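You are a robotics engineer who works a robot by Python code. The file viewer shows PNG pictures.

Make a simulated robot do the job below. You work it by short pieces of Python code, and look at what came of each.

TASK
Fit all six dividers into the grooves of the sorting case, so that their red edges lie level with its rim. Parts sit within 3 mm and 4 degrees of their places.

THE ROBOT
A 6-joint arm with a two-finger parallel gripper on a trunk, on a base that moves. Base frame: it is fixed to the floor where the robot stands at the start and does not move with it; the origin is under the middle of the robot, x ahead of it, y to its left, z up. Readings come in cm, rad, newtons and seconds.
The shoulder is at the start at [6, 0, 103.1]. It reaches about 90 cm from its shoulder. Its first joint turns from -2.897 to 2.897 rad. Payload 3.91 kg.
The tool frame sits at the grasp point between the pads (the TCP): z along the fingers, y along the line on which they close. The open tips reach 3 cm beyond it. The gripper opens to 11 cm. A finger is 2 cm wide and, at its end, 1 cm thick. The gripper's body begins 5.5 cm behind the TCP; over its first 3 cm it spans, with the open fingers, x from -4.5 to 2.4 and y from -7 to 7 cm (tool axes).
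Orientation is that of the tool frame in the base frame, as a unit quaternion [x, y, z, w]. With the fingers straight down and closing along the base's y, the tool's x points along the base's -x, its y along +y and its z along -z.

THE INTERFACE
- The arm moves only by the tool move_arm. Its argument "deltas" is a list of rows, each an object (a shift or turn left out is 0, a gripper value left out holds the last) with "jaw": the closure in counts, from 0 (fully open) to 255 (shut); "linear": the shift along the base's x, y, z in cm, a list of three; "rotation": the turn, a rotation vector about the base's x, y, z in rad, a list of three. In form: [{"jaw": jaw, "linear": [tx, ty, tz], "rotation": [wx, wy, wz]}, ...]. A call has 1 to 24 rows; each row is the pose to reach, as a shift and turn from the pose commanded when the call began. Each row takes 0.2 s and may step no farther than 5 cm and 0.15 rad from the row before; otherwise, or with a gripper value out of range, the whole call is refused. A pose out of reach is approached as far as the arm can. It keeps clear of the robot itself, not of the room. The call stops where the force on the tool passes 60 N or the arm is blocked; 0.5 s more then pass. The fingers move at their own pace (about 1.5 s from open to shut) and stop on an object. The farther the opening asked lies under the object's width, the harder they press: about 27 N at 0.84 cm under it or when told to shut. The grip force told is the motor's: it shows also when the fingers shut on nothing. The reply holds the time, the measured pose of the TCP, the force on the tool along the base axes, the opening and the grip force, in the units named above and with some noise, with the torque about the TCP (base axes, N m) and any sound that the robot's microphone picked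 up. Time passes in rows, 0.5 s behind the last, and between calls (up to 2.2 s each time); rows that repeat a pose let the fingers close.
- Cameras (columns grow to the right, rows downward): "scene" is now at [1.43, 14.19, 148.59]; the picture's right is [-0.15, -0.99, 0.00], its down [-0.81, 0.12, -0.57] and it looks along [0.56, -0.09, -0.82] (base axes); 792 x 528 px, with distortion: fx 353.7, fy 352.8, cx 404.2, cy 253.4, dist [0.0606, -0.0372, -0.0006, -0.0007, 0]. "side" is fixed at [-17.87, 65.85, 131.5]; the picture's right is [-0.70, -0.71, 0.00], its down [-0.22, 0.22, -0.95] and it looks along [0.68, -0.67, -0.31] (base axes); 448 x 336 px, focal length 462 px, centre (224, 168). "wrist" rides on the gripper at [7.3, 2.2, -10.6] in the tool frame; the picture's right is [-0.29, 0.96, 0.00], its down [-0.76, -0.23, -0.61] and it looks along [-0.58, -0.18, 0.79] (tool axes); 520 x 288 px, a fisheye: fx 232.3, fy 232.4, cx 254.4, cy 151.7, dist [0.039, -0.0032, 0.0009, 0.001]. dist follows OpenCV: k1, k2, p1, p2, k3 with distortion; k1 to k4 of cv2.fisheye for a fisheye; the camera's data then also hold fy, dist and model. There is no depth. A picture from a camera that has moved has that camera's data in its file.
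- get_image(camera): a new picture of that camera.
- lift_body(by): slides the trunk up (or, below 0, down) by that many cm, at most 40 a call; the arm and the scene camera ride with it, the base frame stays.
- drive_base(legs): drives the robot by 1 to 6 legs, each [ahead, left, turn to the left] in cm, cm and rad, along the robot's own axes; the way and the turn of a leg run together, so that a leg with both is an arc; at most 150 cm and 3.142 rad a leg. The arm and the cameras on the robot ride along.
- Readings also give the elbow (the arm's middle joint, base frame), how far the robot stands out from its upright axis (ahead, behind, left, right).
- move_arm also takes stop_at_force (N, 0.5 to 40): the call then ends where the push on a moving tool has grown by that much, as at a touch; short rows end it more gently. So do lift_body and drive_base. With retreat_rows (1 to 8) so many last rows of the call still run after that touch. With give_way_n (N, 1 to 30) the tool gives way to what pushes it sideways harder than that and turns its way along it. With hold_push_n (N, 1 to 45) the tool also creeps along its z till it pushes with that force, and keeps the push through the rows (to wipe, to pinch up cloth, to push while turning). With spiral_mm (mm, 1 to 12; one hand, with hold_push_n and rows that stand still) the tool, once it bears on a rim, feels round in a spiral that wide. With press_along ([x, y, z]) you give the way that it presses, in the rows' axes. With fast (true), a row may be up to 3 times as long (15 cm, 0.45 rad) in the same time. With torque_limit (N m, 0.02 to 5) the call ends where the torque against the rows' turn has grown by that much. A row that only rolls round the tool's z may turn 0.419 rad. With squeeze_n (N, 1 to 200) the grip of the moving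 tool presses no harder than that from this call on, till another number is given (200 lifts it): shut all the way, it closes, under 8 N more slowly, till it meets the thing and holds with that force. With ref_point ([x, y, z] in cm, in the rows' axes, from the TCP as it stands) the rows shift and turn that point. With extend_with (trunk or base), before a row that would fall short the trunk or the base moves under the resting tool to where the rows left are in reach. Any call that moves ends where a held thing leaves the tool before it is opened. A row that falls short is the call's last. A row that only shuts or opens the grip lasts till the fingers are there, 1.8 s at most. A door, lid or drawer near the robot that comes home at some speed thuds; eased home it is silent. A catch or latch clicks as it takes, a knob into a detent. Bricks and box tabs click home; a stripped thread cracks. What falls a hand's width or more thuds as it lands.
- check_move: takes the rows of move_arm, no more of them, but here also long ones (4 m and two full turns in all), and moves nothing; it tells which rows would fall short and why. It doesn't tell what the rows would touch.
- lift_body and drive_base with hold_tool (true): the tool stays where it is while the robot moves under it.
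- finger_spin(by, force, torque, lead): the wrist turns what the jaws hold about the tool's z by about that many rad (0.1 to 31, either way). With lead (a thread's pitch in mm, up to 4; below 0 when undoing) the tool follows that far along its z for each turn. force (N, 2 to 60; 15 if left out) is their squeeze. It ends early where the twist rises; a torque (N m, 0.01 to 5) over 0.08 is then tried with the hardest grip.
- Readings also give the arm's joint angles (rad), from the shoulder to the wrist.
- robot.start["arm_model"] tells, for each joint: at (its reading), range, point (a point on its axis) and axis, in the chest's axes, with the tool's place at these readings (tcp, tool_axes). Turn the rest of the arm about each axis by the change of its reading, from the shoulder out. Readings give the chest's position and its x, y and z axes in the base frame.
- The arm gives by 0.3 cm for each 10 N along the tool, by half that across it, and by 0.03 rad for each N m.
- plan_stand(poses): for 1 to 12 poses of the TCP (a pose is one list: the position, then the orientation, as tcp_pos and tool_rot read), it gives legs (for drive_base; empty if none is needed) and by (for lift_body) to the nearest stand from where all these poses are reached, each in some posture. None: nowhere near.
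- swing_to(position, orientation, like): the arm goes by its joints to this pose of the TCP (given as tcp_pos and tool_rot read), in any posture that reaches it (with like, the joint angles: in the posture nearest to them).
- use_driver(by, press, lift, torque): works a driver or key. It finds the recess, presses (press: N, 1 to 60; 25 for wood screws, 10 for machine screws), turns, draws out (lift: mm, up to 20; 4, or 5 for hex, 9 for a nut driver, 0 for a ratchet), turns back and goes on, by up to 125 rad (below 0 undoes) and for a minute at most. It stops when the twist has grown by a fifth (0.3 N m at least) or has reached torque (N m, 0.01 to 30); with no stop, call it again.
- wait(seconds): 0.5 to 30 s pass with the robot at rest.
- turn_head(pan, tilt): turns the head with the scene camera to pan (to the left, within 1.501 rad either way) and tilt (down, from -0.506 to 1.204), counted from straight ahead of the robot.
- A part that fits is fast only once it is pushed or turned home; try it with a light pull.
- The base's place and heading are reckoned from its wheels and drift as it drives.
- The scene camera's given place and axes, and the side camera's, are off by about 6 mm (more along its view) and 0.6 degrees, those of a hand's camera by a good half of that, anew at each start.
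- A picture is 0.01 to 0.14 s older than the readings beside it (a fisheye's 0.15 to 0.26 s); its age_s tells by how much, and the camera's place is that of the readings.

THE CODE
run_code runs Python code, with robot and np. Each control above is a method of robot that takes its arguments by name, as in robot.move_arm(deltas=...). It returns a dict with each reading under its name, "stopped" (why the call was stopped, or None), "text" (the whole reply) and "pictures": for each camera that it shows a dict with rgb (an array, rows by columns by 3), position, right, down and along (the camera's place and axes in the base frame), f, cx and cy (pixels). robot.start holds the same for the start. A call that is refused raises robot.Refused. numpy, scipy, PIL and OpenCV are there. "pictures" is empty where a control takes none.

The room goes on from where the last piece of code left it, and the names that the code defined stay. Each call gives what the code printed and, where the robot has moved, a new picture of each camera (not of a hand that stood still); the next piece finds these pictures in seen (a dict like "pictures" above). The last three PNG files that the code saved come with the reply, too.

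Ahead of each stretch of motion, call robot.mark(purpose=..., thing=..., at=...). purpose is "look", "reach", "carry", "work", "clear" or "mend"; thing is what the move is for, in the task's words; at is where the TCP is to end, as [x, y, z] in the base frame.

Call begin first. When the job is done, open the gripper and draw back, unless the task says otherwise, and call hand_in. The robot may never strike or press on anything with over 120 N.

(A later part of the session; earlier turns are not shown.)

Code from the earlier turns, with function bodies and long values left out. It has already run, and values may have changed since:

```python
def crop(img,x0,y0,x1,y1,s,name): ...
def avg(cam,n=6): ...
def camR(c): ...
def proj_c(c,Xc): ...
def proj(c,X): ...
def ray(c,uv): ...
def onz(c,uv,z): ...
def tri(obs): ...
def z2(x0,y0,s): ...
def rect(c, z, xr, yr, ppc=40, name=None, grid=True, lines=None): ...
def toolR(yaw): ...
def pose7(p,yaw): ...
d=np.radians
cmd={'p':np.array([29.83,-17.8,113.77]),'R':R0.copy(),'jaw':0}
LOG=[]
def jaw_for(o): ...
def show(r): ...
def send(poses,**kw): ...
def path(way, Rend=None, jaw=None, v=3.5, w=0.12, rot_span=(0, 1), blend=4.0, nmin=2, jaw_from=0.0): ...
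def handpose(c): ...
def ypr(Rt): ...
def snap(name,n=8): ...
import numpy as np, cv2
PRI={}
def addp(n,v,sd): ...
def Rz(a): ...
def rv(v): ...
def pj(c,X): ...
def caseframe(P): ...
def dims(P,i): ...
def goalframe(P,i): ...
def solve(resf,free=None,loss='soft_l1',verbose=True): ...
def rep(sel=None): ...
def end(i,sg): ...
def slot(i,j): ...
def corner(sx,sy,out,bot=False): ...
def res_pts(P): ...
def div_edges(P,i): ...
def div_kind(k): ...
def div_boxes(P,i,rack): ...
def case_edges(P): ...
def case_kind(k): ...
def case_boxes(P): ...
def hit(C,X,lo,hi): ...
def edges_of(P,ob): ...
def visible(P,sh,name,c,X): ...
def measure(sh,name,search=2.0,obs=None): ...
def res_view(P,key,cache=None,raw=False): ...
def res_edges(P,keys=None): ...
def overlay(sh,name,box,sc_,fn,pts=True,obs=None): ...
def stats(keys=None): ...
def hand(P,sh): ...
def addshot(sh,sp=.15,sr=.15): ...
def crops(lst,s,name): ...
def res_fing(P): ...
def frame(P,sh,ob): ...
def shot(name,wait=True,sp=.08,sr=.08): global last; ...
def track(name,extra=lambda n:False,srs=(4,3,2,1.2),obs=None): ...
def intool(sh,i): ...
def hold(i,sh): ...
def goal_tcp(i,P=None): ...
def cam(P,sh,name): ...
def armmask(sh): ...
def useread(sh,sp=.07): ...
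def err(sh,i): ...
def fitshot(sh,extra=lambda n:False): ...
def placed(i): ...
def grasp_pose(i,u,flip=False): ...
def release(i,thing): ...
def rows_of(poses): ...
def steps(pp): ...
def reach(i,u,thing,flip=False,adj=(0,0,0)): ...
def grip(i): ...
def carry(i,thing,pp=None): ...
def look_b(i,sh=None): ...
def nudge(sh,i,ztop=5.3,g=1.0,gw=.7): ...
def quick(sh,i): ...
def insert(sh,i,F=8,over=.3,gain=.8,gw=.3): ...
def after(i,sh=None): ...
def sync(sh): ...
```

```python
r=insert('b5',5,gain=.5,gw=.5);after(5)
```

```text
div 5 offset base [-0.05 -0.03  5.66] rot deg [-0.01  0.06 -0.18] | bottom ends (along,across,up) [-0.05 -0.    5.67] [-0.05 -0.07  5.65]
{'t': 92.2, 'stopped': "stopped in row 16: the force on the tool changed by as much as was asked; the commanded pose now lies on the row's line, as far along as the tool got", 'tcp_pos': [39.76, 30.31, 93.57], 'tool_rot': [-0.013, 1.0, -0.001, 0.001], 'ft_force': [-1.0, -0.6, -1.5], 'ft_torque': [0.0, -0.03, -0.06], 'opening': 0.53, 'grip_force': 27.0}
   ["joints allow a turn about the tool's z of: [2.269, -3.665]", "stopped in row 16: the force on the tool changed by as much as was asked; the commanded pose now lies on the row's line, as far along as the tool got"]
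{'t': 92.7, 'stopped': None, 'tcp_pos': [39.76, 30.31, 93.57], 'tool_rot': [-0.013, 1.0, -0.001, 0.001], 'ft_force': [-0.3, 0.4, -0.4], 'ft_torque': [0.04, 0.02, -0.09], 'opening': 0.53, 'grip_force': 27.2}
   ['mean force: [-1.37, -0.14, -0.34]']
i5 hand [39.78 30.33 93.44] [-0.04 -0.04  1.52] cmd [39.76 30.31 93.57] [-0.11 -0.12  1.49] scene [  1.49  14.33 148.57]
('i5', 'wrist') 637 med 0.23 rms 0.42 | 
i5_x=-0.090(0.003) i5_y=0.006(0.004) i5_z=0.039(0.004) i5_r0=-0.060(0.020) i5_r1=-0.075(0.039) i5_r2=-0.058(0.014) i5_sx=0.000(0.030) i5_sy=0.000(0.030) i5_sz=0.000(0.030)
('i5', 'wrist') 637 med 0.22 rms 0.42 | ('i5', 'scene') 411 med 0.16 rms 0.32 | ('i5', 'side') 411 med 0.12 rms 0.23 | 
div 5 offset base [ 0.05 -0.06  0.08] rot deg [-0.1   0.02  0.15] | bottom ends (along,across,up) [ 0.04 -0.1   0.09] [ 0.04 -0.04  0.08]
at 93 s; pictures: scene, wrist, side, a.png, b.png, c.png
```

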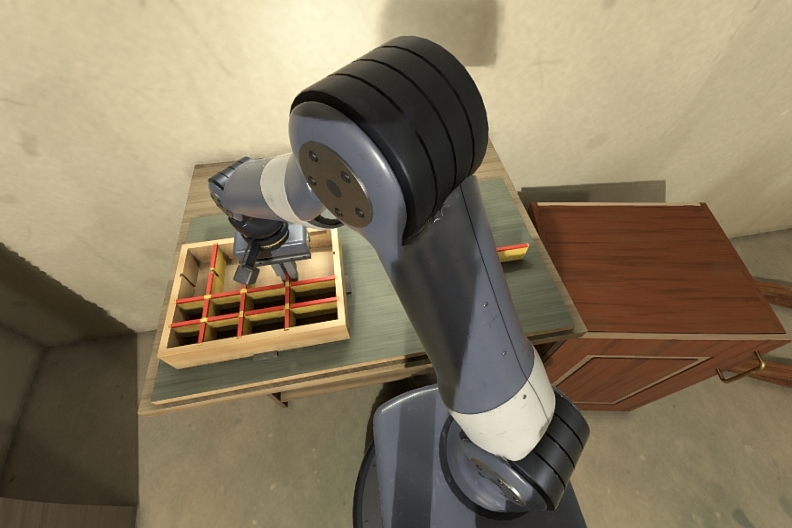

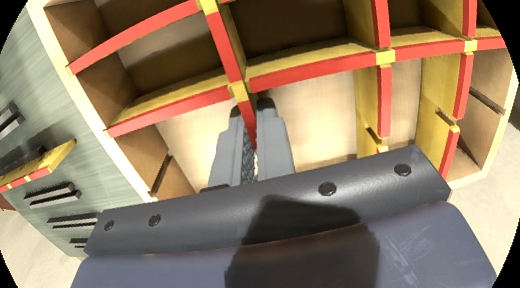

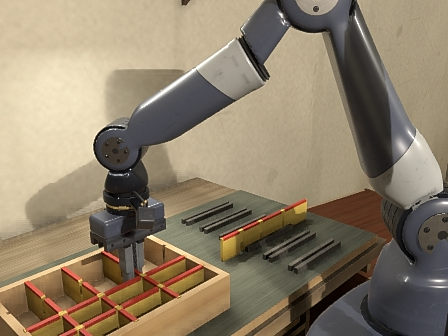

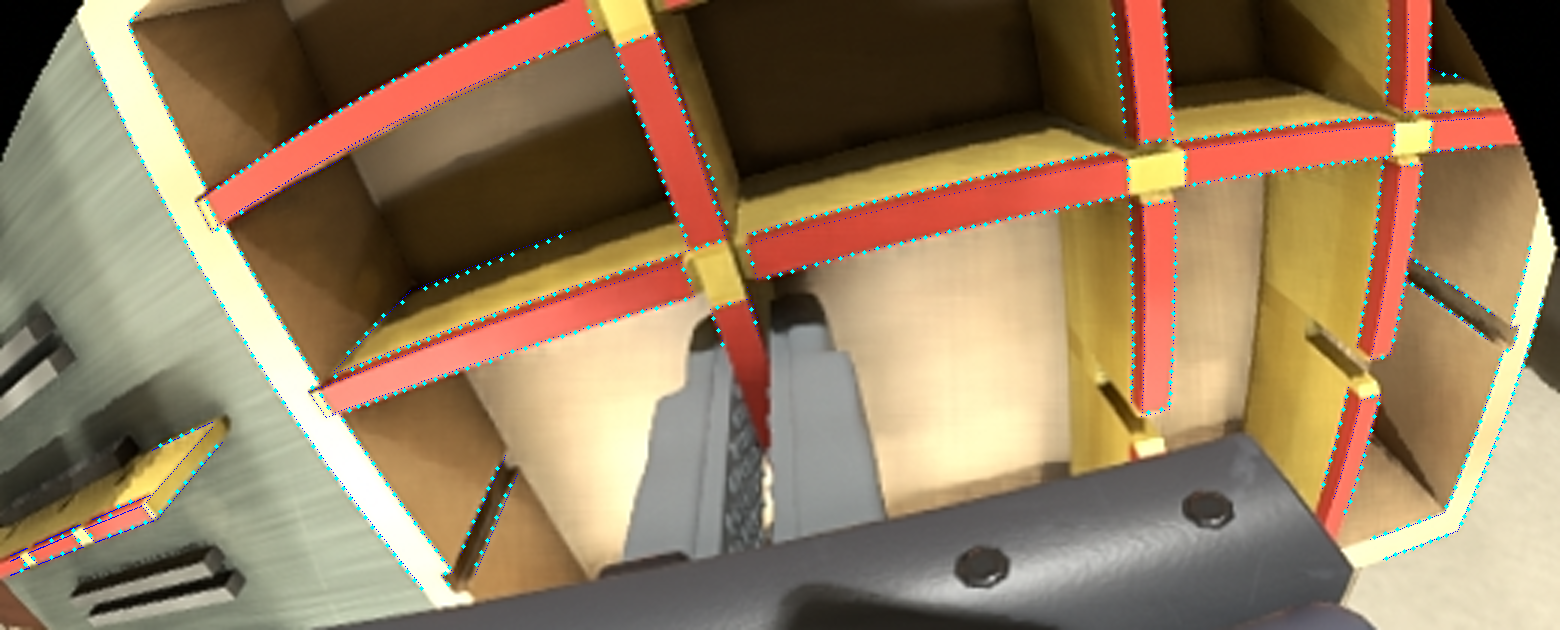

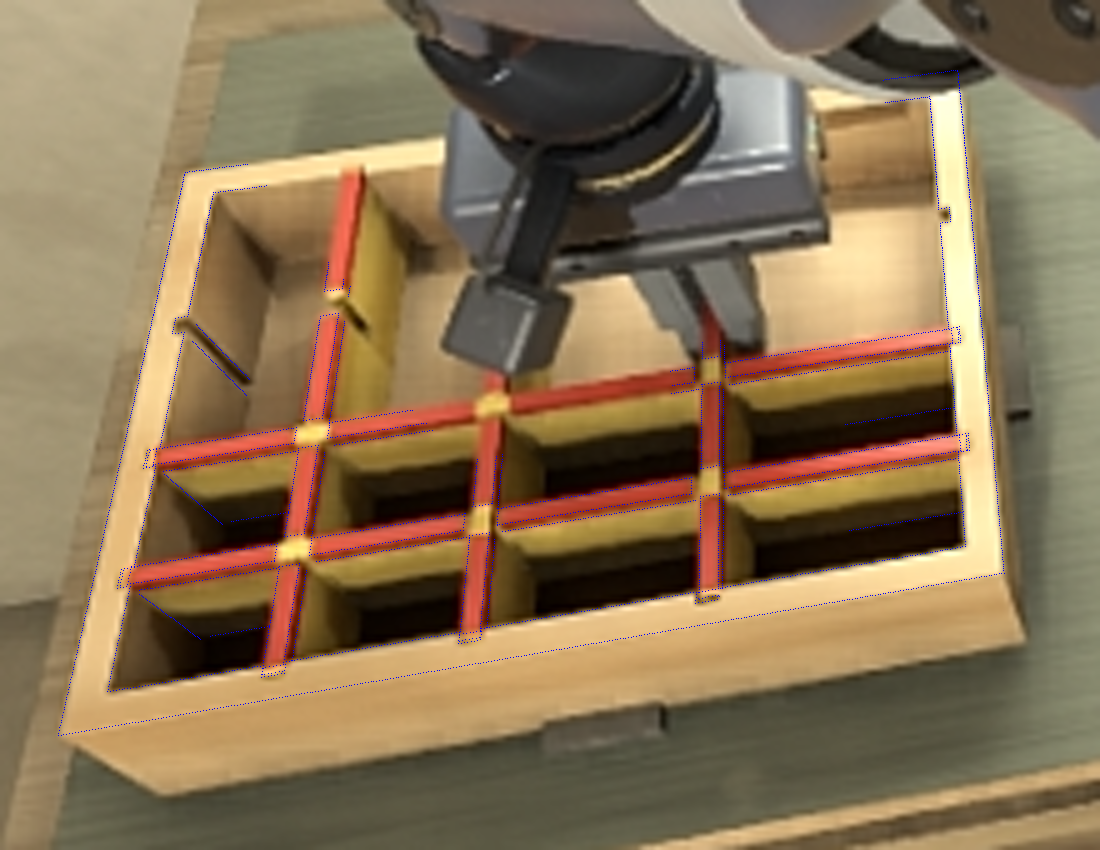

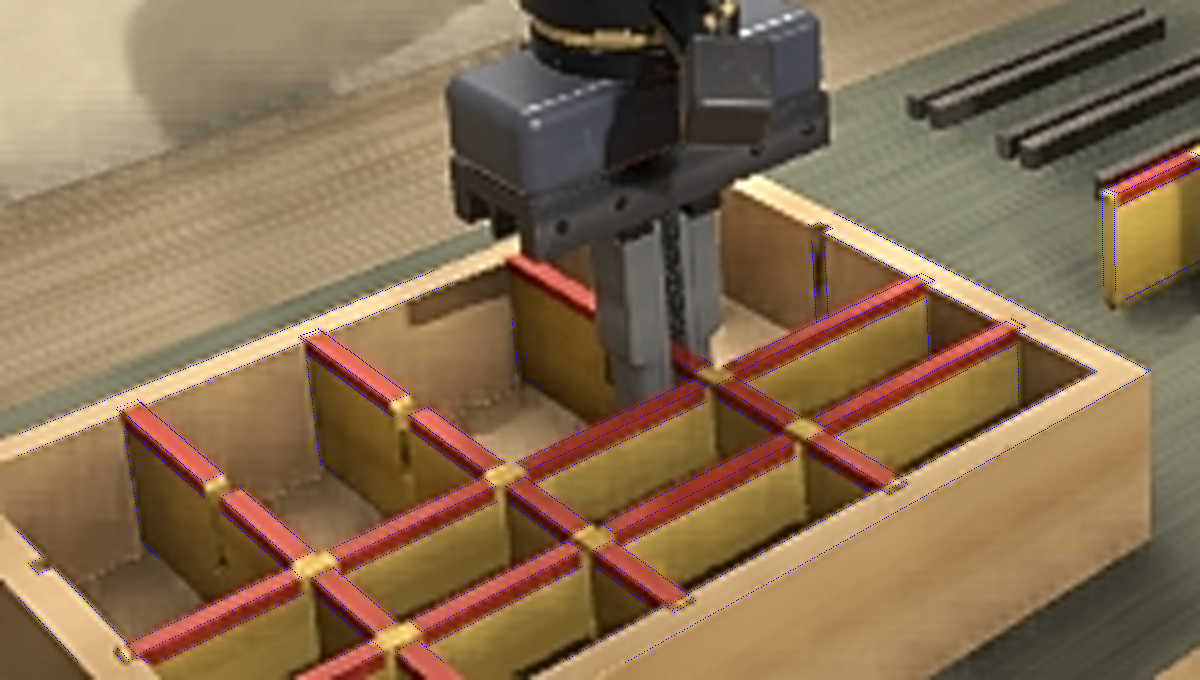

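```python
sync('i5')
release(5,'third short divider')
reach(4,0.4,'third long divider')
```

```text
{'t': 93.7, 'stopped': None, 'tcp_pos': [39.84, 30.23, 93.42], 'tool_rot': [-0.013, 1.0, -0.001, 0.001], 'ft_force': [-0.2, 0.6, 0.2], 'ft_torque': [0.0, -0.01, -0.03], 'opening': 2.63, 'grip_force': 0.1}
   ['mean force: [-0.72, 0.24, -0.05]', "joints allow a turn about the tool's z of: [2.269, -3.665]"]
(22, np.float64(2.911070965952149), np.float64(0.13256164538288018))
{'t': 98.4, 'stopped': None, 'tcp_pos': [39.2, -3.22, 92.23], 'tool_rot': [0.699, 0.715, -0.003, 0.002], 'ft_force': [0.4, 0.0, 0.8], 'ft_torque': [0.0, 0.0, -0.01], 'opening': 3.2, 'grip_force': 0.1}
   ["joints allow a turn about the tool's z of: [1.571, -4.363]"]
{'t': 98.9, 'stopped': None, 'tcp_pos': [39.19, -3.22, 92.25], 'tool_rot': [0.699, 0.715, -0.003, 0.002], 'ft_force': [0.9, 0.1, 0.0], 'ft_torque': [0.01, 0.03, 0.01], 'opening': 3.2, 'grip_force': 0.0}
   ['mean force: [-0.42, -0.18, -0.09]']
g4 hand [39.06 -3.17 92.13] [ -0.41   0.03 -88.66] cmd [39.11 -3.1  92.25] [ -0.    -0.   -88.74] scene [  1.49  14.21 148.59]
('g4', 'wrist') 78 med 0.10 rms 0.34 | 
g4_x=0.099(0.011) g4_y=-0.038(0.020) g4_z=0.013(0.052) g4_r0=0.002(0.079) g4_r1=0.003(0.080) g4_r2=0.025(0.060)
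div 4 in tool [ 0.52 -0.05  0.23] yaw diff (div-tool) -0.11
at 99 s; pictures: scene, wrist, side, a.png
```

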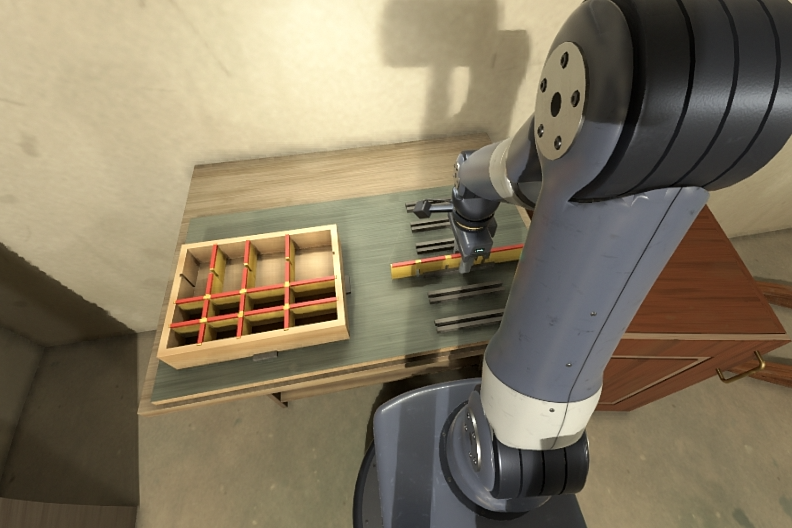

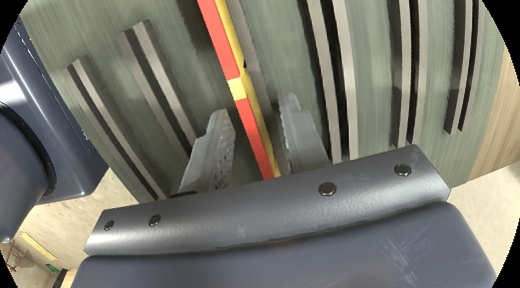

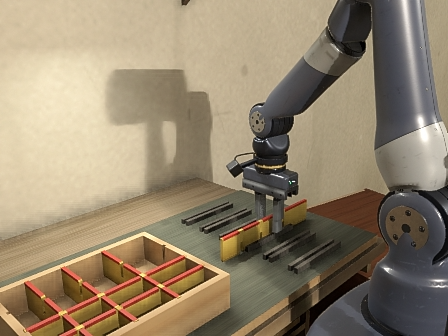

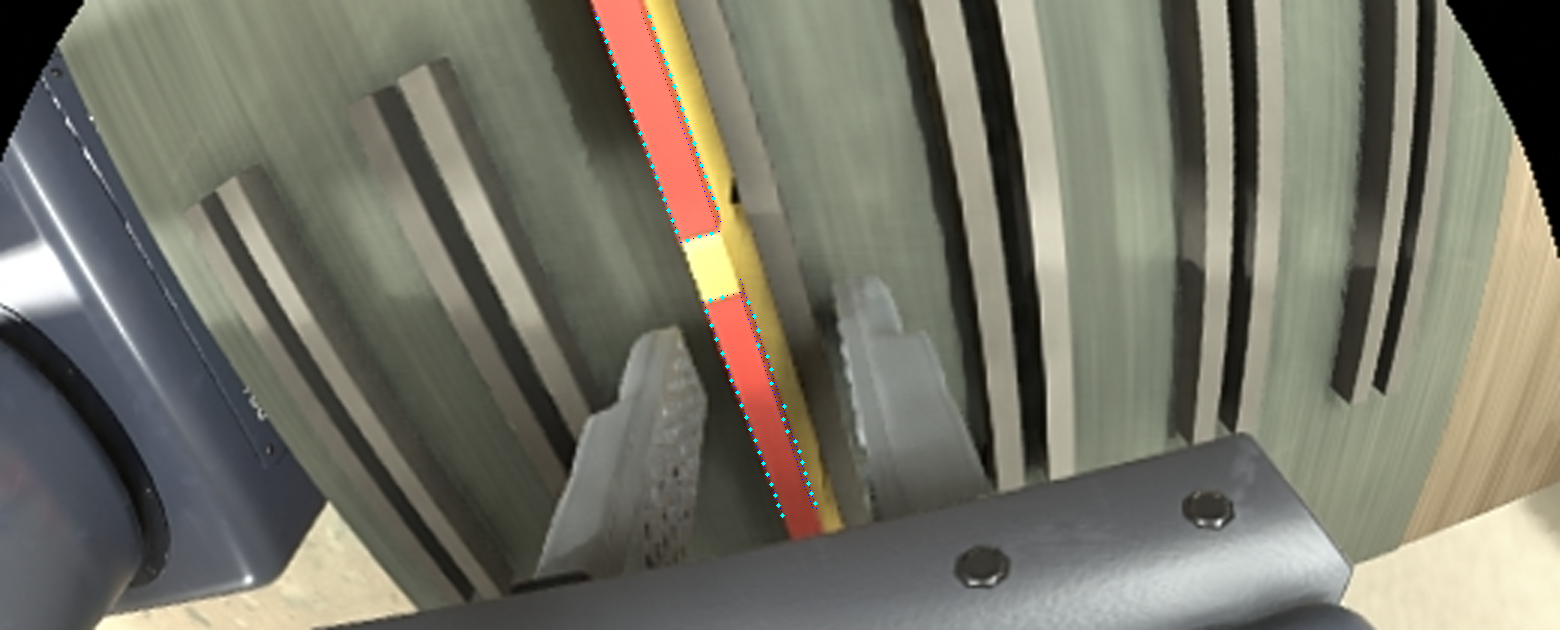

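```python
grip(4)
carry(4,'third long divider')
```

```text
{'t': 100.1, 'stopped': None, 'tcp_pos': [39.07, -3.19, 92.23], 'tool_rot': [0.699, 0.715, -0.003, 0.002], 'ft_force': [0.0, -0.7, 0.2], 'ft_torque': [0.0, 0.01, -0.02], 'opening': 0.51, 'grip_force': 27.0}
   ["joints allow a turn about the tool's z of: [1.571, -4.363]"]
c4 hand [39.03 -3.2  92.17] [ -0.43   0.06 -88.67] cmd [39.06 -3.1  92.25] [ -0.    -0.   -88.74] scene [  1.49  14.21 148.59]
('c4', 'wrist') 49 med 0.10 rms 0.15 | 
c4_x=0.072(0.013) c4_y=-0.042(0.020) c4_z=-0.026(0.054) c4_r0=-0.003(0.080) c4_r1=0.003(0.080) c4_r2=-0.009(0.074)
div 4 in tool [0.54 0.01 0.23] yaw diff (div-tool) -0.06
k4 [0.54 0.01 0.23] [-0.07  0.43  0.06]
goal [42.24 34.88 93.26] [ -0.43  -0.01 -88.73]
(18, np.float64(3.6214063432264703), np.float64(0.0007660083246658796))
{'t': 104.1, 'stopped': None, 'tcp_pos': [42.19, 34.8, 98.9], 'tool_rot': [0.699, 0.715, -0.003, 0.002], 'ft_force': [-1.1, 0.0, -0.7], 'ft_torque': [0.0, 0.03, -0.04], 'opening': 0.51, 'grip_force': 26.4}
   ["joints allow a turn about the tool's z of: [0.698, -5.236]"]
{'t': 104.6, 'stopped': None, 'tcp_pos': [42.17, 34.78, 98.92], 'tool_rot': [0.699, 0.715, -0.003, 0.002], 'ft_force': [-0.4, 0.6, -1.4], 'ft_torque': [0.0, 0.0, 0.03], 'opening': 0.51, 'grip_force': 27.4}
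   ['mean force: [-0.18, -0.28, -0.37]']
b4 hand [42.16 34.83 98.96] [ -0.43  -0.02 -88.66] cmd [42.24 34.88 98.96] [ -0.43  -0.01 -88.73] scene [  1.51  14.35 148.57]
('b4', 'wrist') 564 med 0.23 rms 0.39 | 
b4_x=0.050(0.008) b4_y=0.074(0.008) b4_z=-0.104(0.009) b4_r0=-0.017(0.046) b4_r1=-0.105(0.048) b4_r2=0.071(0.025) b4_sx=0.000(0.030) b4_sy=0.000(0.030) b4_sz=0.000(0.030)
div 4 offset base [-0.02  0.02  5.6 ] rot deg [-0.02 -0.11  0.14] | bottom ends (along,across,up) [-0.02 -0.05  5.6 ] [-0.02  0.02  5.61]
('b4', 'wrist') 563 med 0.19 rms 0.39 | ('b4', 'scene') 478 med 0.14 rms 0.31 | ('b4', 'side') 381 med 0.14 rms 0.28 | 
div 4 offset base [-0.02  0.01  5.58] rot deg [-0.06 -0.1   0.06] | bottom ends (along,across,up) [-0.01 -0.03  5.56] [-0.01  0.    5.59]
n 24883 median|r| 0.22 rms 0.65
cx=38.231(0.018) cy=35.329(0.019) ca=1.274(0.029) k4x=0.532(0.017) k4y=0.001(0.009) k4z=0.262(0.078) k4rx=-0.002(0.097) k4ry=0.430(0.071) k4rz=0.073(0.061)
div 3 offset base [0.01 0.02 0.06] rot deg [ 0.7  -0.04 -0.06] | bottom ends (along,across,up) [0.02 0.09 0.05] [0.02 0.07 0.07]
div 6 offset base [ 0.01 -0.    0.05] rot deg [-0.11  0.14 -0.11] | bottom ends (along,across,up) [0.01 0.03 0.03] [ 0.01 -0.03  0.08]
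div 1 offset base [ 0.   -0.    0.06] rot deg [0.16 0.01 0.01] | bottom ends (along,across,up) [0.   0.01 0.06] [0.   0.01 0.06]
div 2 offset base [ 0.01 -0.02  0.06] rot deg [-0.02  0.    0.04] | bottom ends (along,across,up) [ 0.02 -0.    0.06] [0.02 0.02 0.07]
div 5 offset base [ 0.05 -0.    0.11] rot deg [0.66 0.02 0.15] | bottom ends (along,across,up) [0.05 0.03 0.11] [0.05 0.08 0.11]
div 4 offset base [-0.01  0.01  5.57] rot deg [-0.07 -0.1   0.07] | bottom ends (along,across,up) [-0.   -0.02  5.55] [-0.    0.01  5.59]
at 105 s; pictures: scene, wrist, side, a.png, b.png, c.png
```

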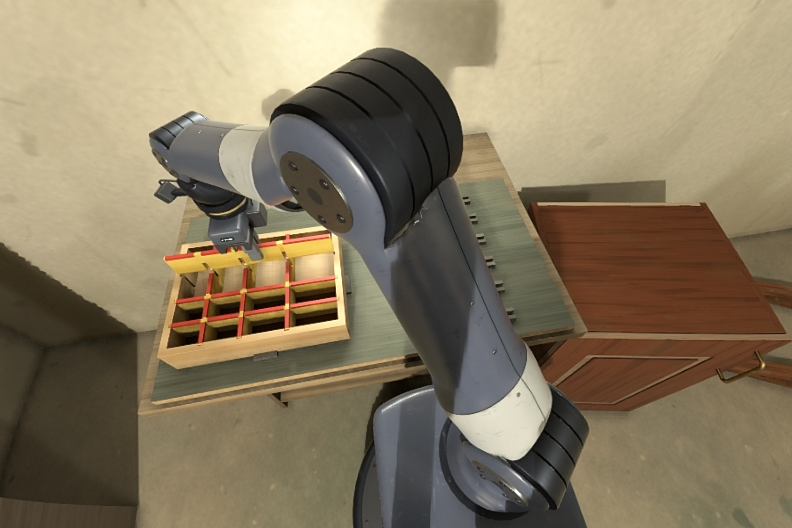

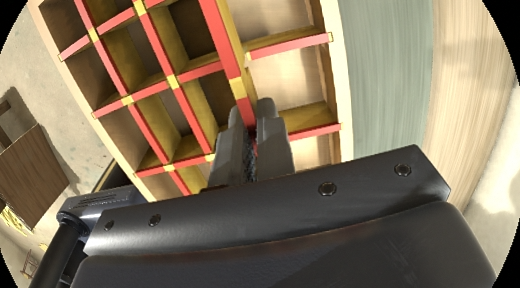

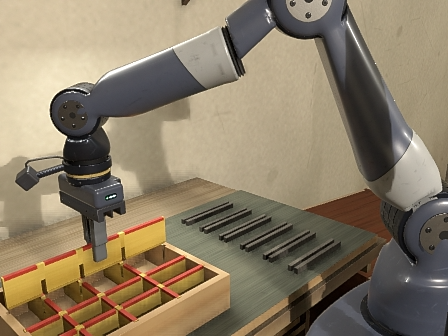

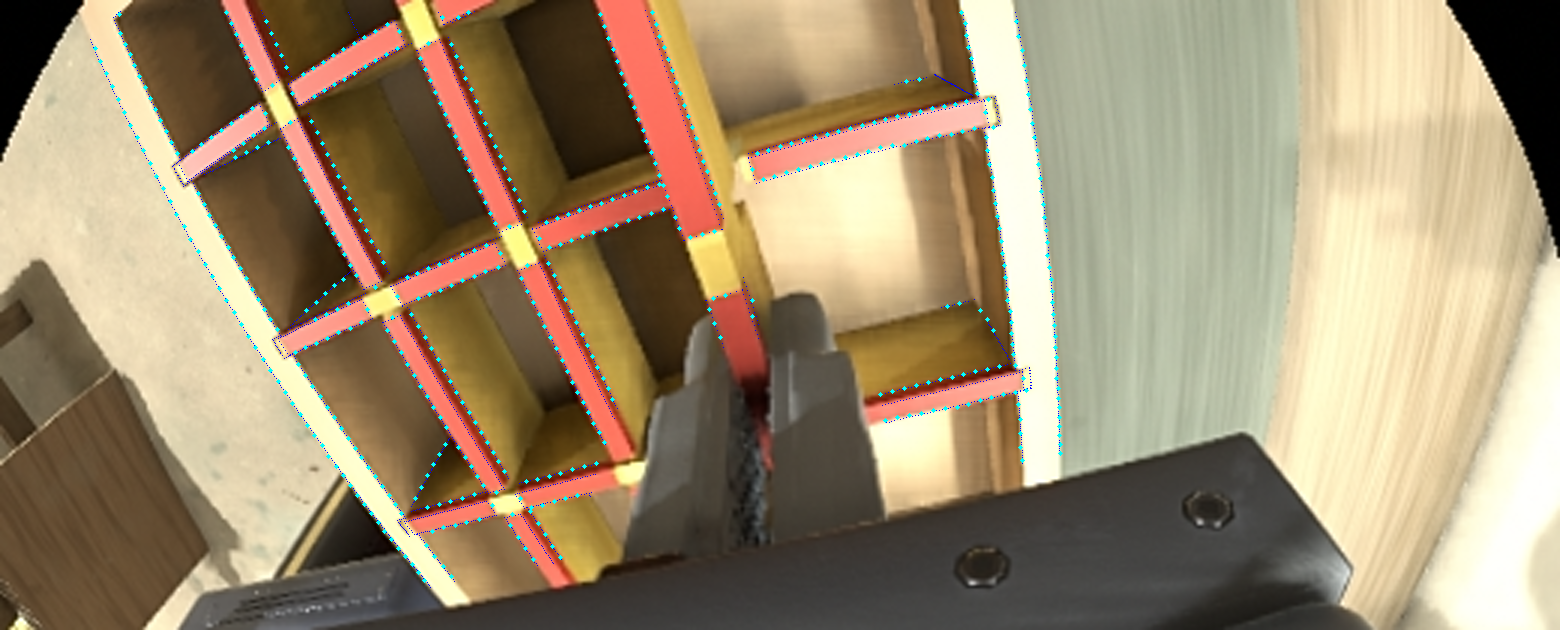

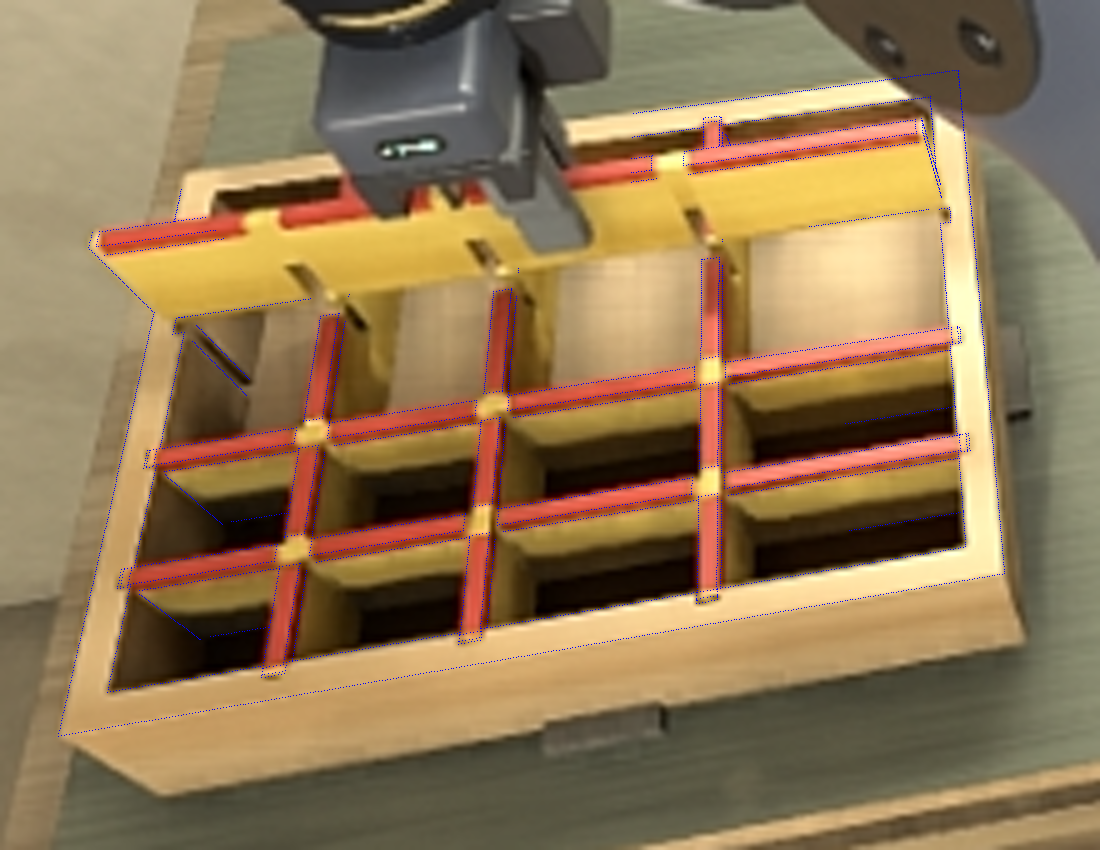

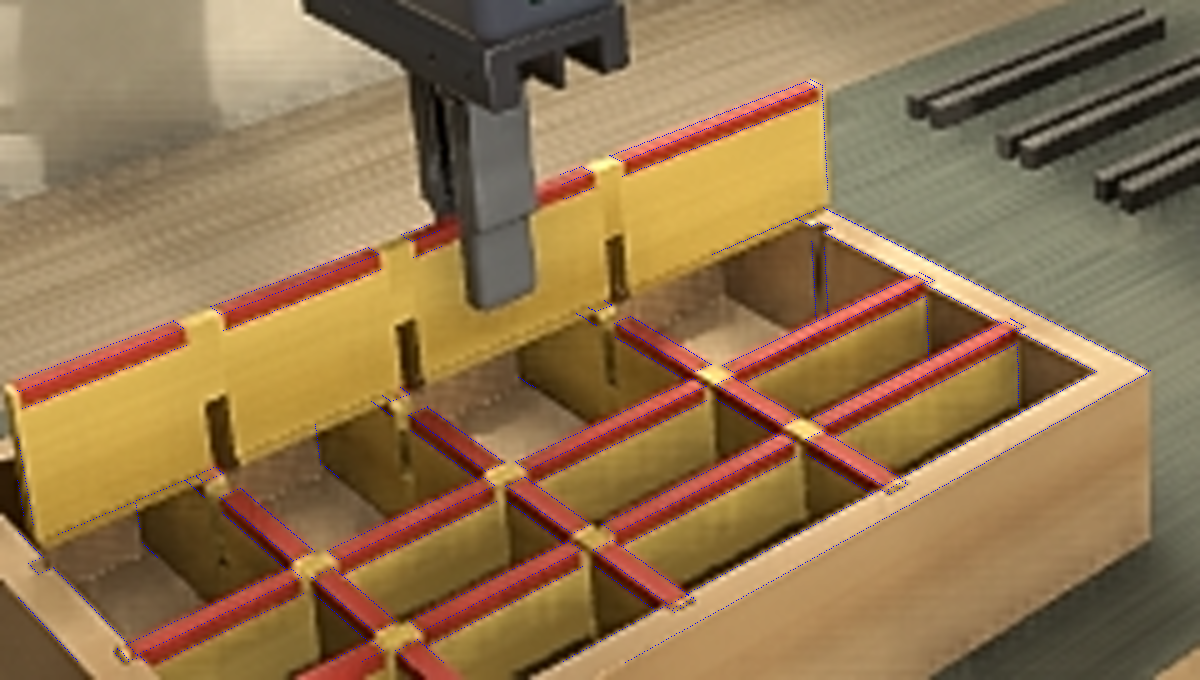

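```python
r=insert('b4',4,gain=0,gw=0);after(4)
```

```text
div 4 offset base [-0.01  0.01  5.57] rot deg [-0.07 -0.1   0.07] | bottom ends (along,across,up) [-0.   -0.02  5.55] [-0.    0.01  5.59]
{'t': 108.5, 'stopped': "stopped in row 16: the force on the tool changed by as much as was asked; the commanded pose now lies on the row's line, as far along as the tool got", 'tcp_pos': [42.29, 34.92, 93.54], 'tool_rot': [0.699, 0.715, -0.003, 0.002], 'ft_force': [-0.5, -0.8, 0.2], 'ft_torque': [0.07, -0.02, 0.0], 'opening': 0.51, 'grip_force': 26.9}
   ["joints allow a turn about the tool's z of: [0.698, -5.236]", "stopped in row 16: the force on the tool changed by as much as was asked; the commanded pose now lies on the row's line, as far along as the tool got"]
{'t': 109.0, 'stopped': None, 'tcp_pos': [42.29, 34.91, 93.54], 'tool_rot': [0.699, 0.715, -0.003, 0.002], 'ft_force': [-0.2, 0.8, -0.3], 'ft_torque': [-0.01, 0.01, -0.05], 'opening': 0.51, 'grip_force': 26.9}
   ['mean force: [-0.38, 0.46, -0.35]']
i4 hand [42.32 34.85 93.39] [ -0.47  -0.06 -88.72] cmd [42.29 34.92 93.54] [ -0.41   0.08 -88.7 ] scene [  1.51  14.36 148.57]
('i4', 'wrist') 572 med 0.12 rms 0.28 | 
i4_x=-0.053(0.004) i4_y=0.019(0.003) i4_z=0.028(0.007) i4_r0=-0.029(0.045) i4_r1=-0.062(0.038) i4_r2=0.052(0.022) i4_sx=0.000(0.030) i4_sy=0.000(0.030) i4_sz=0.000(0.030)
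('i4', 'wrist') 572 med 0.12 rms 0.29 | ('i4', 'scene') 459 med 0.14 rms 0.29 | ('i4', 'side') 401 med 0.10 rms 0.18 | 
div 4 offset base [ 0.04 -0.02  0.1 ] rot deg [-0.06 -0.1  -0.02] | bottom ends (along,across,up) [0.03 0.06 0.08] [0.03 0.05 0.11]
at 109 s; pictures: scene, wrist, side, a.png, b.png, c.png
```

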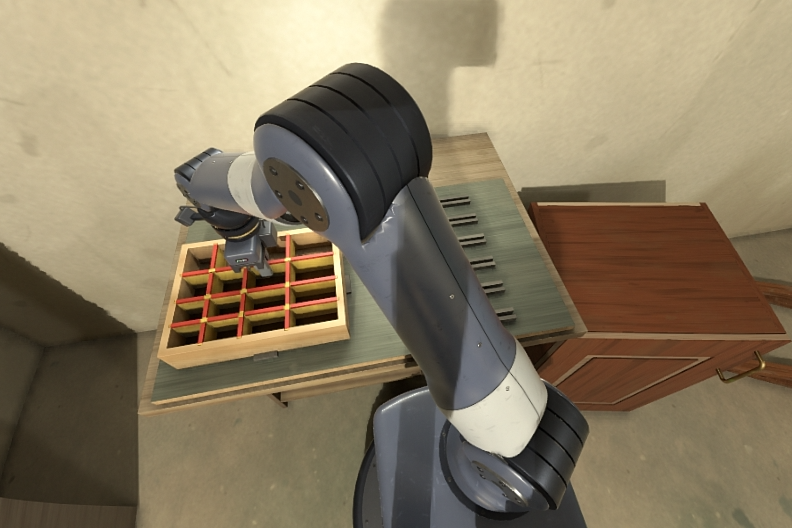

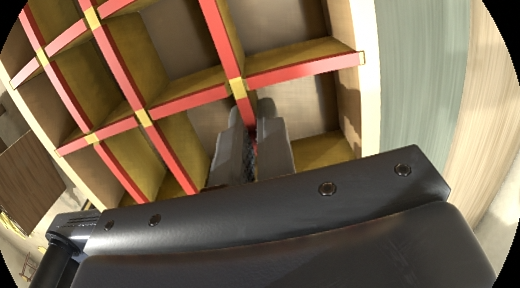

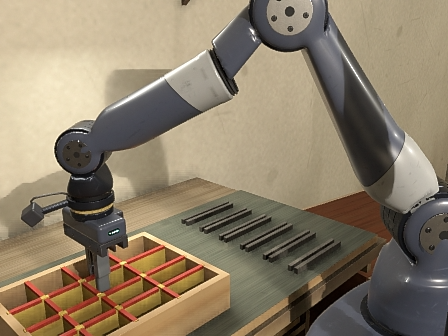

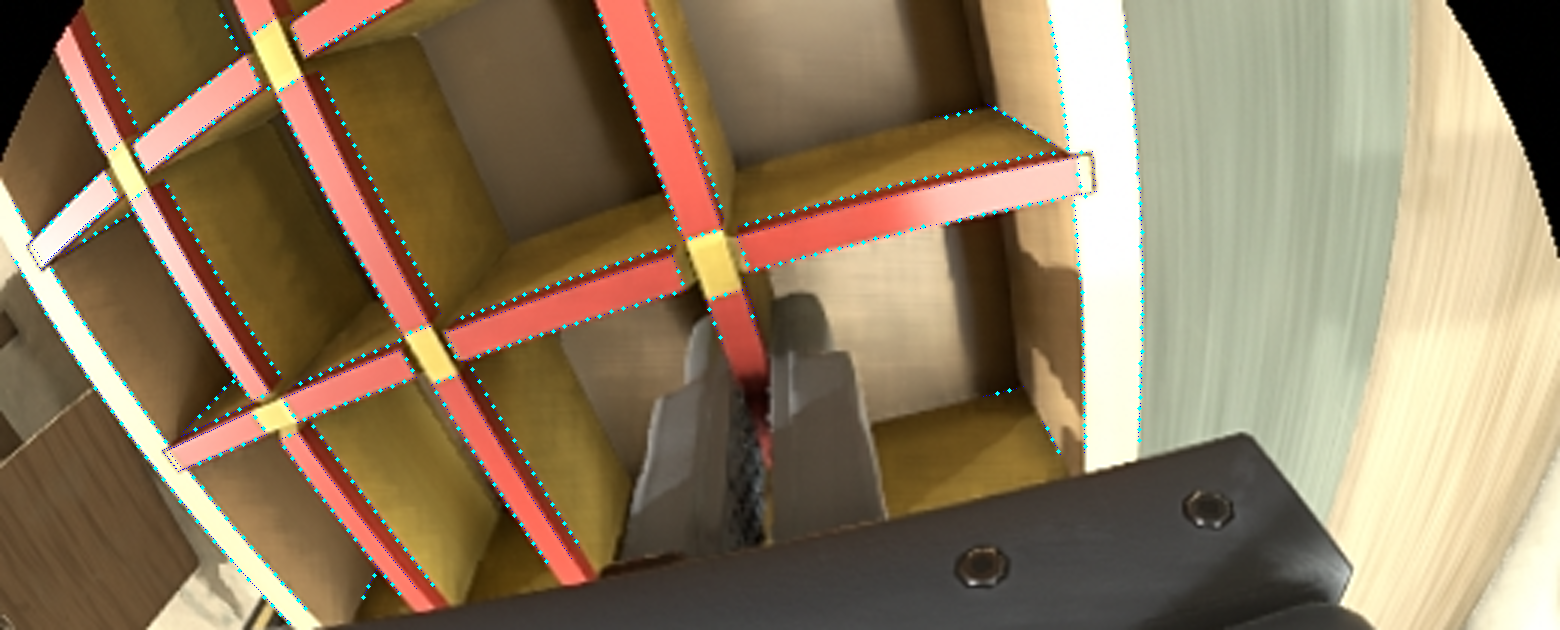

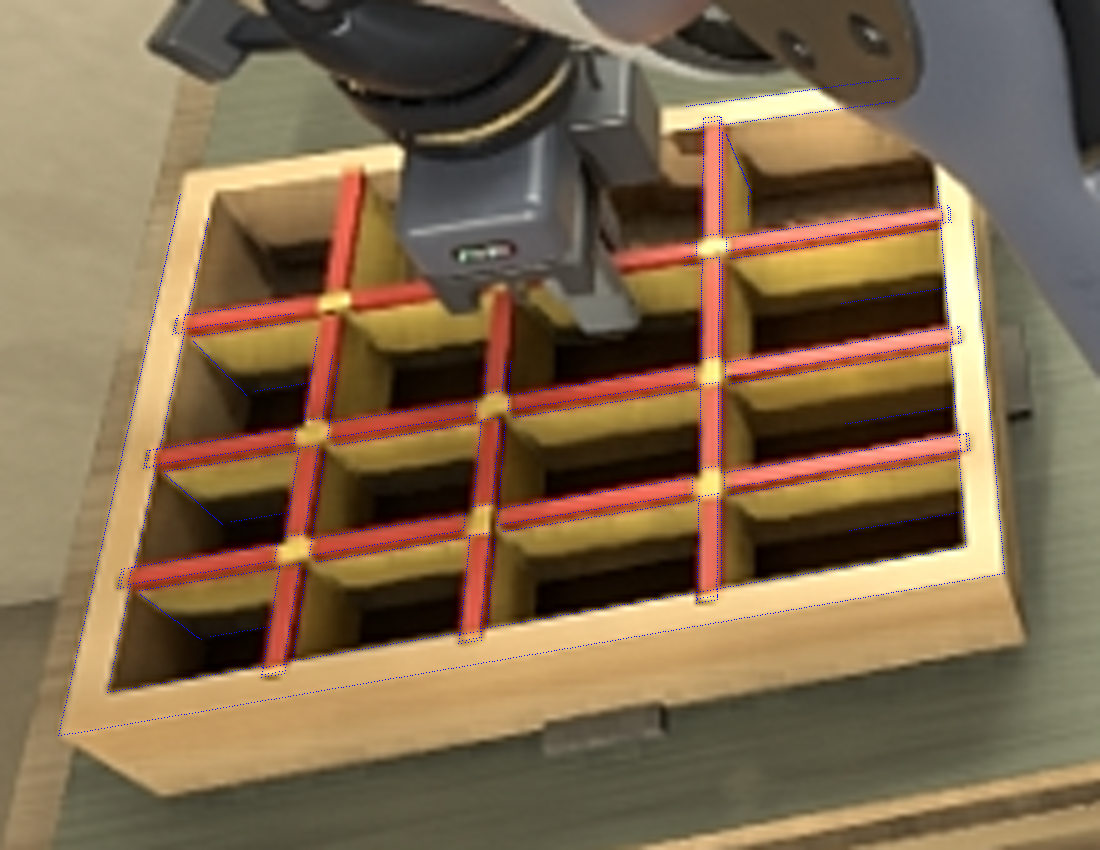

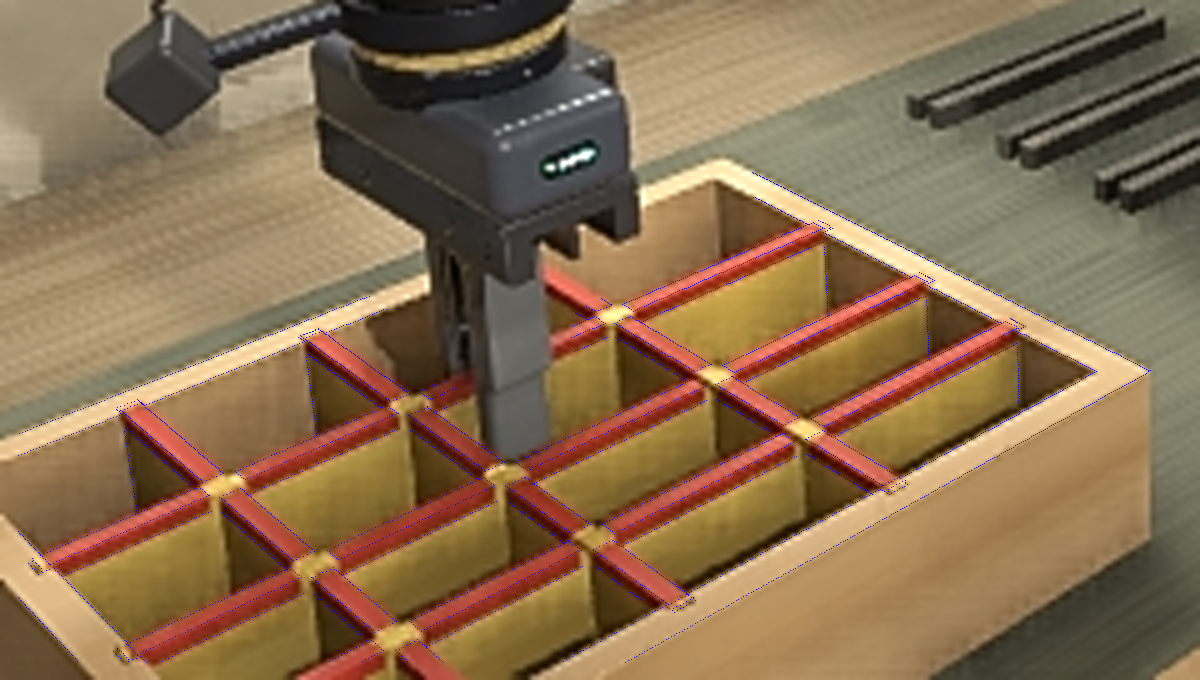

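```python
sync('i4')
release(4,'third long divider')
c0=cmd['p'].copy();endp=[39,22,112]
robot.mark(purpose='clear',thing='sorting case',at=endp)
r=send(path([c0+[0,0,12],endp],None,jaw=0,jaw_from=.28,v=3.5,blend=6))
s=shot('z0');useread('z0');armmask('z0')
ks=[('z0','scene'),('z0','side')]
for i in range(1,7):
    for k in 'xyz': PRI[f'i{i}{k}']=(0,.5)
    PRI[f'i{i}ry']=(0,d(2));PRI[f'i{i}rz']=(0,d(2))
for sr in(2,1.2):
    for k in ks: measure(*k,search=sr)
    solve(lambda P:res_edges(P,ks),free=lambda n:(n[0]=='i' and '_' not in n) or n in('cx','cy','ca','zr') or n.startswith('z0_s'),loss='cauchy')
rep(lambda n:n in('cx','cy','ca','zr'))
for i in range(1,7): err('z0',i)
crop(s['scene']['rgb'],145,210,365,380,5,'b.png');crop(s['side']['rgb'],0,200,240,336,5,'c.png')
print('max force read',max(np.linalg.norm(l['ft_force']) for l in LOG))
```

```text
{'t': 109.8, 'stopped': None, 'tcp_pos': [42.28, 34.91, 93.51], 'tool_rot': [0.699, 0.715, -0.004, 0.003], 'ft_force': [-0.2, 0.5, -0.3], 'ft_torque': [-0.01, 0.02, -0.01], 'opening': 2.63, 'grip_force': 0.1}
   ['mean force: [-0.16, -0.05, -0.41]', "joints allow a turn about the tool's z of: [0.698, -5.236]"]
{'t': 112.3, 'stopped': None, 'tcp_pos': [39.03, 21.89, 111.98], 'tool_rot': [0.699, 0.715, -0.001, 0.003], 'ft_force': [0.1, 0.2, 0.8], 'ft_torque': [-0.04, -0.01, 0.0], 'opening': 10.99, 'grip_force': 0.1}
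   ["joints allow a turn about the tool's z of: [0.873, -5.061]"]
{'t': 112.8, 'stopped': None, 'tcp_pos': [39.04, 21.9, 111.97], 'tool_rot': [0.699, 0.715, -0.001, 0.003], 'ft_force': [0.7, -0.8, 0.8], 'ft_torque': [0.01, 0.0, 0.0], 'opening': 10.99, 'grip_force': 0.1}
   ['mean force: [0.53, 0.06, -0.11]']
z0 hand [ 39.01  21.99 112.06] [ -0.41  -0.19 -88.65] cmd [ 39.  22. 112.] [ -0.41   0.08 -88.7 ] scene [  1.47  14.29 148.58]
n 1095 median|r| 0.23 rms 1.27
n 1079 median|r| 0.19 rms 0.75
cx=38.241(0.022) cy=35.330(0.013) ca=1.269(0.041) zr=93.038(0.016)
div 1 offset base [-0.04  0.05  0.16] rot deg [ 0.13 -0.31  0.11] | bottom ends (along,across,up) [-0.01  0.04  0.1 ] [-0.01  0.08  0.21]
div 2 offset base [ 0.03 -0.06  0.06] rot deg [0.   0.5  0.18] | bottom ends (along,across,up) [ 0.06 -0.05  0.07] [0.06 0.03 0.06]
div 3 offset base [-0.14  0.    0.09] rot deg [ 0.53 -0.04 -0.12] | bottom ends (along,across,up) [-0.14  0.07  0.08] [-0.14  0.03  0.1 ]
div 4 offset base [ 0.08 -0.03  0.05] rot deg [0.04 0.41 0.11] | bottom ends (along,across,up) [0.03 0.02 0.06] [0.03 0.08 0.04]
div 5 offset base [-0.06 -0.01  0.15] rot deg [ 0.06 -0.3   0.18] | bottom ends (along,across,up) [-0.03 -0.03  0.1 ] [-0.03  0.03  0.21]
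div 6 offset base [0.02 0.01 0.07] rot deg [-0.15  0.27 -0.02] | bottom ends (along,across,up) [0.   0.   0.03] [ 0.   -0.01  0.1 ]
max force read 1.9
at 113 s; pictures: scene, wrist, side, b.png, c.png
```

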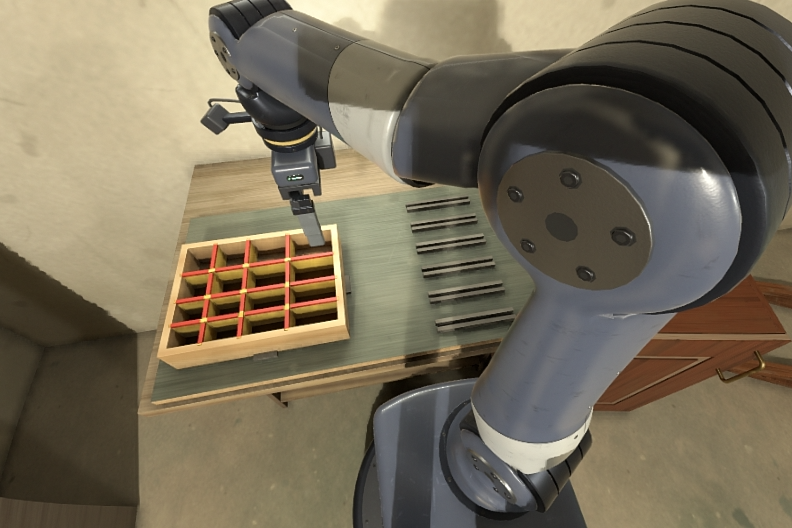

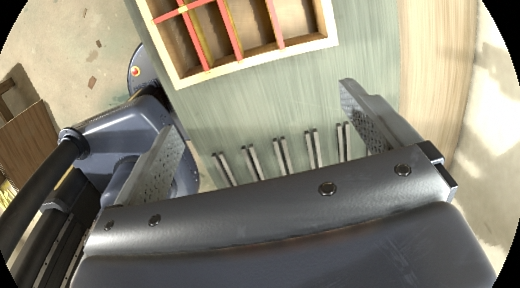

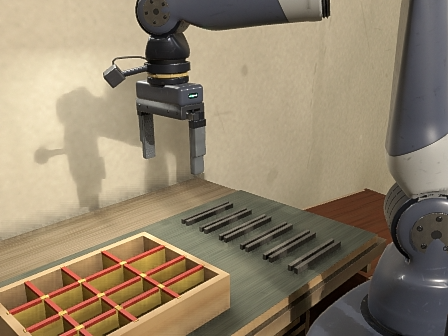

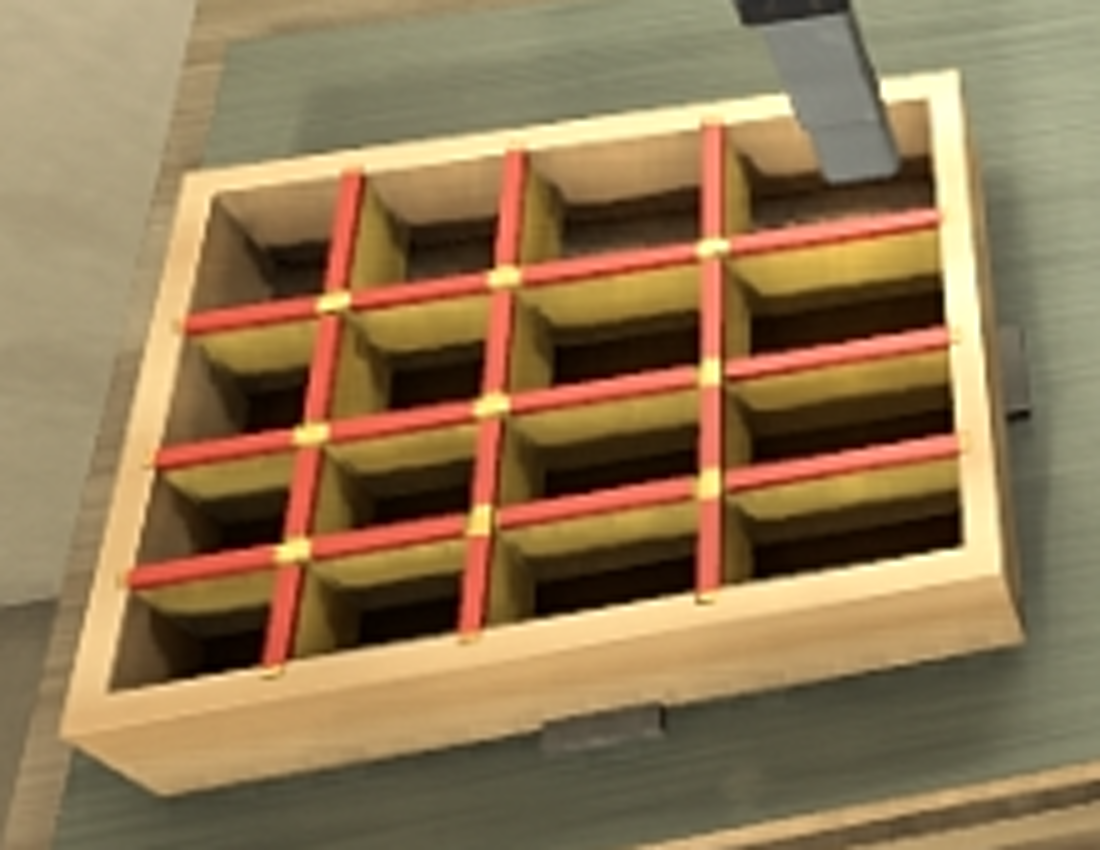

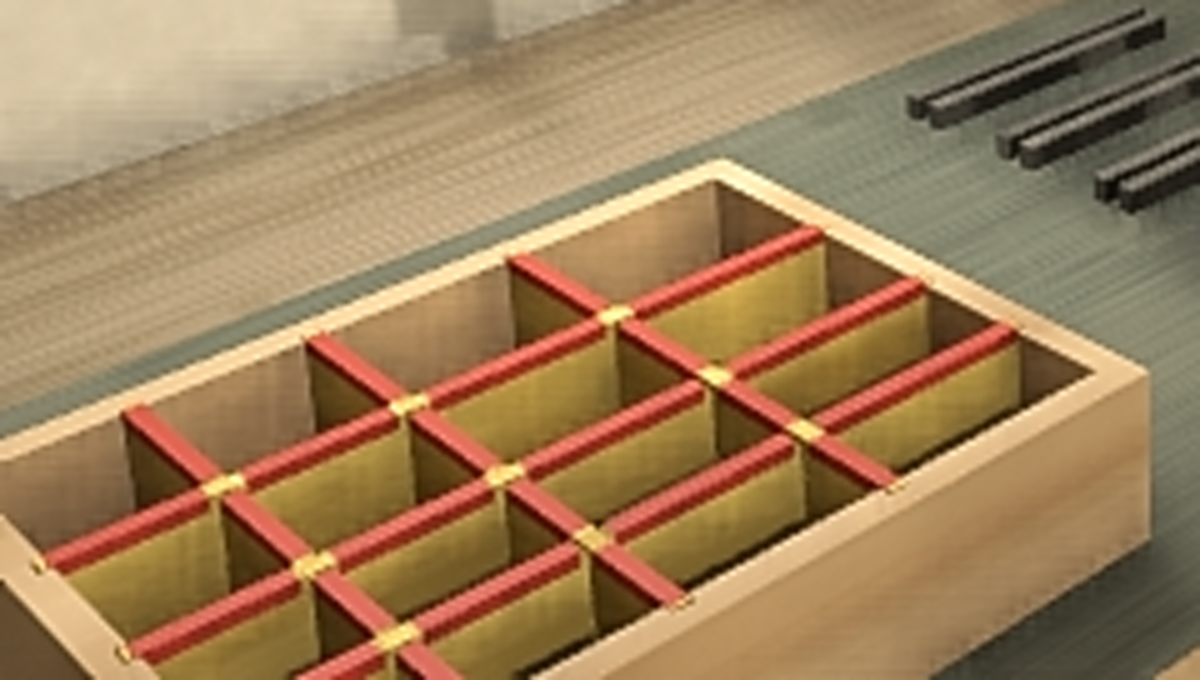

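Request:
hand_in()

```text
Handed in.
```

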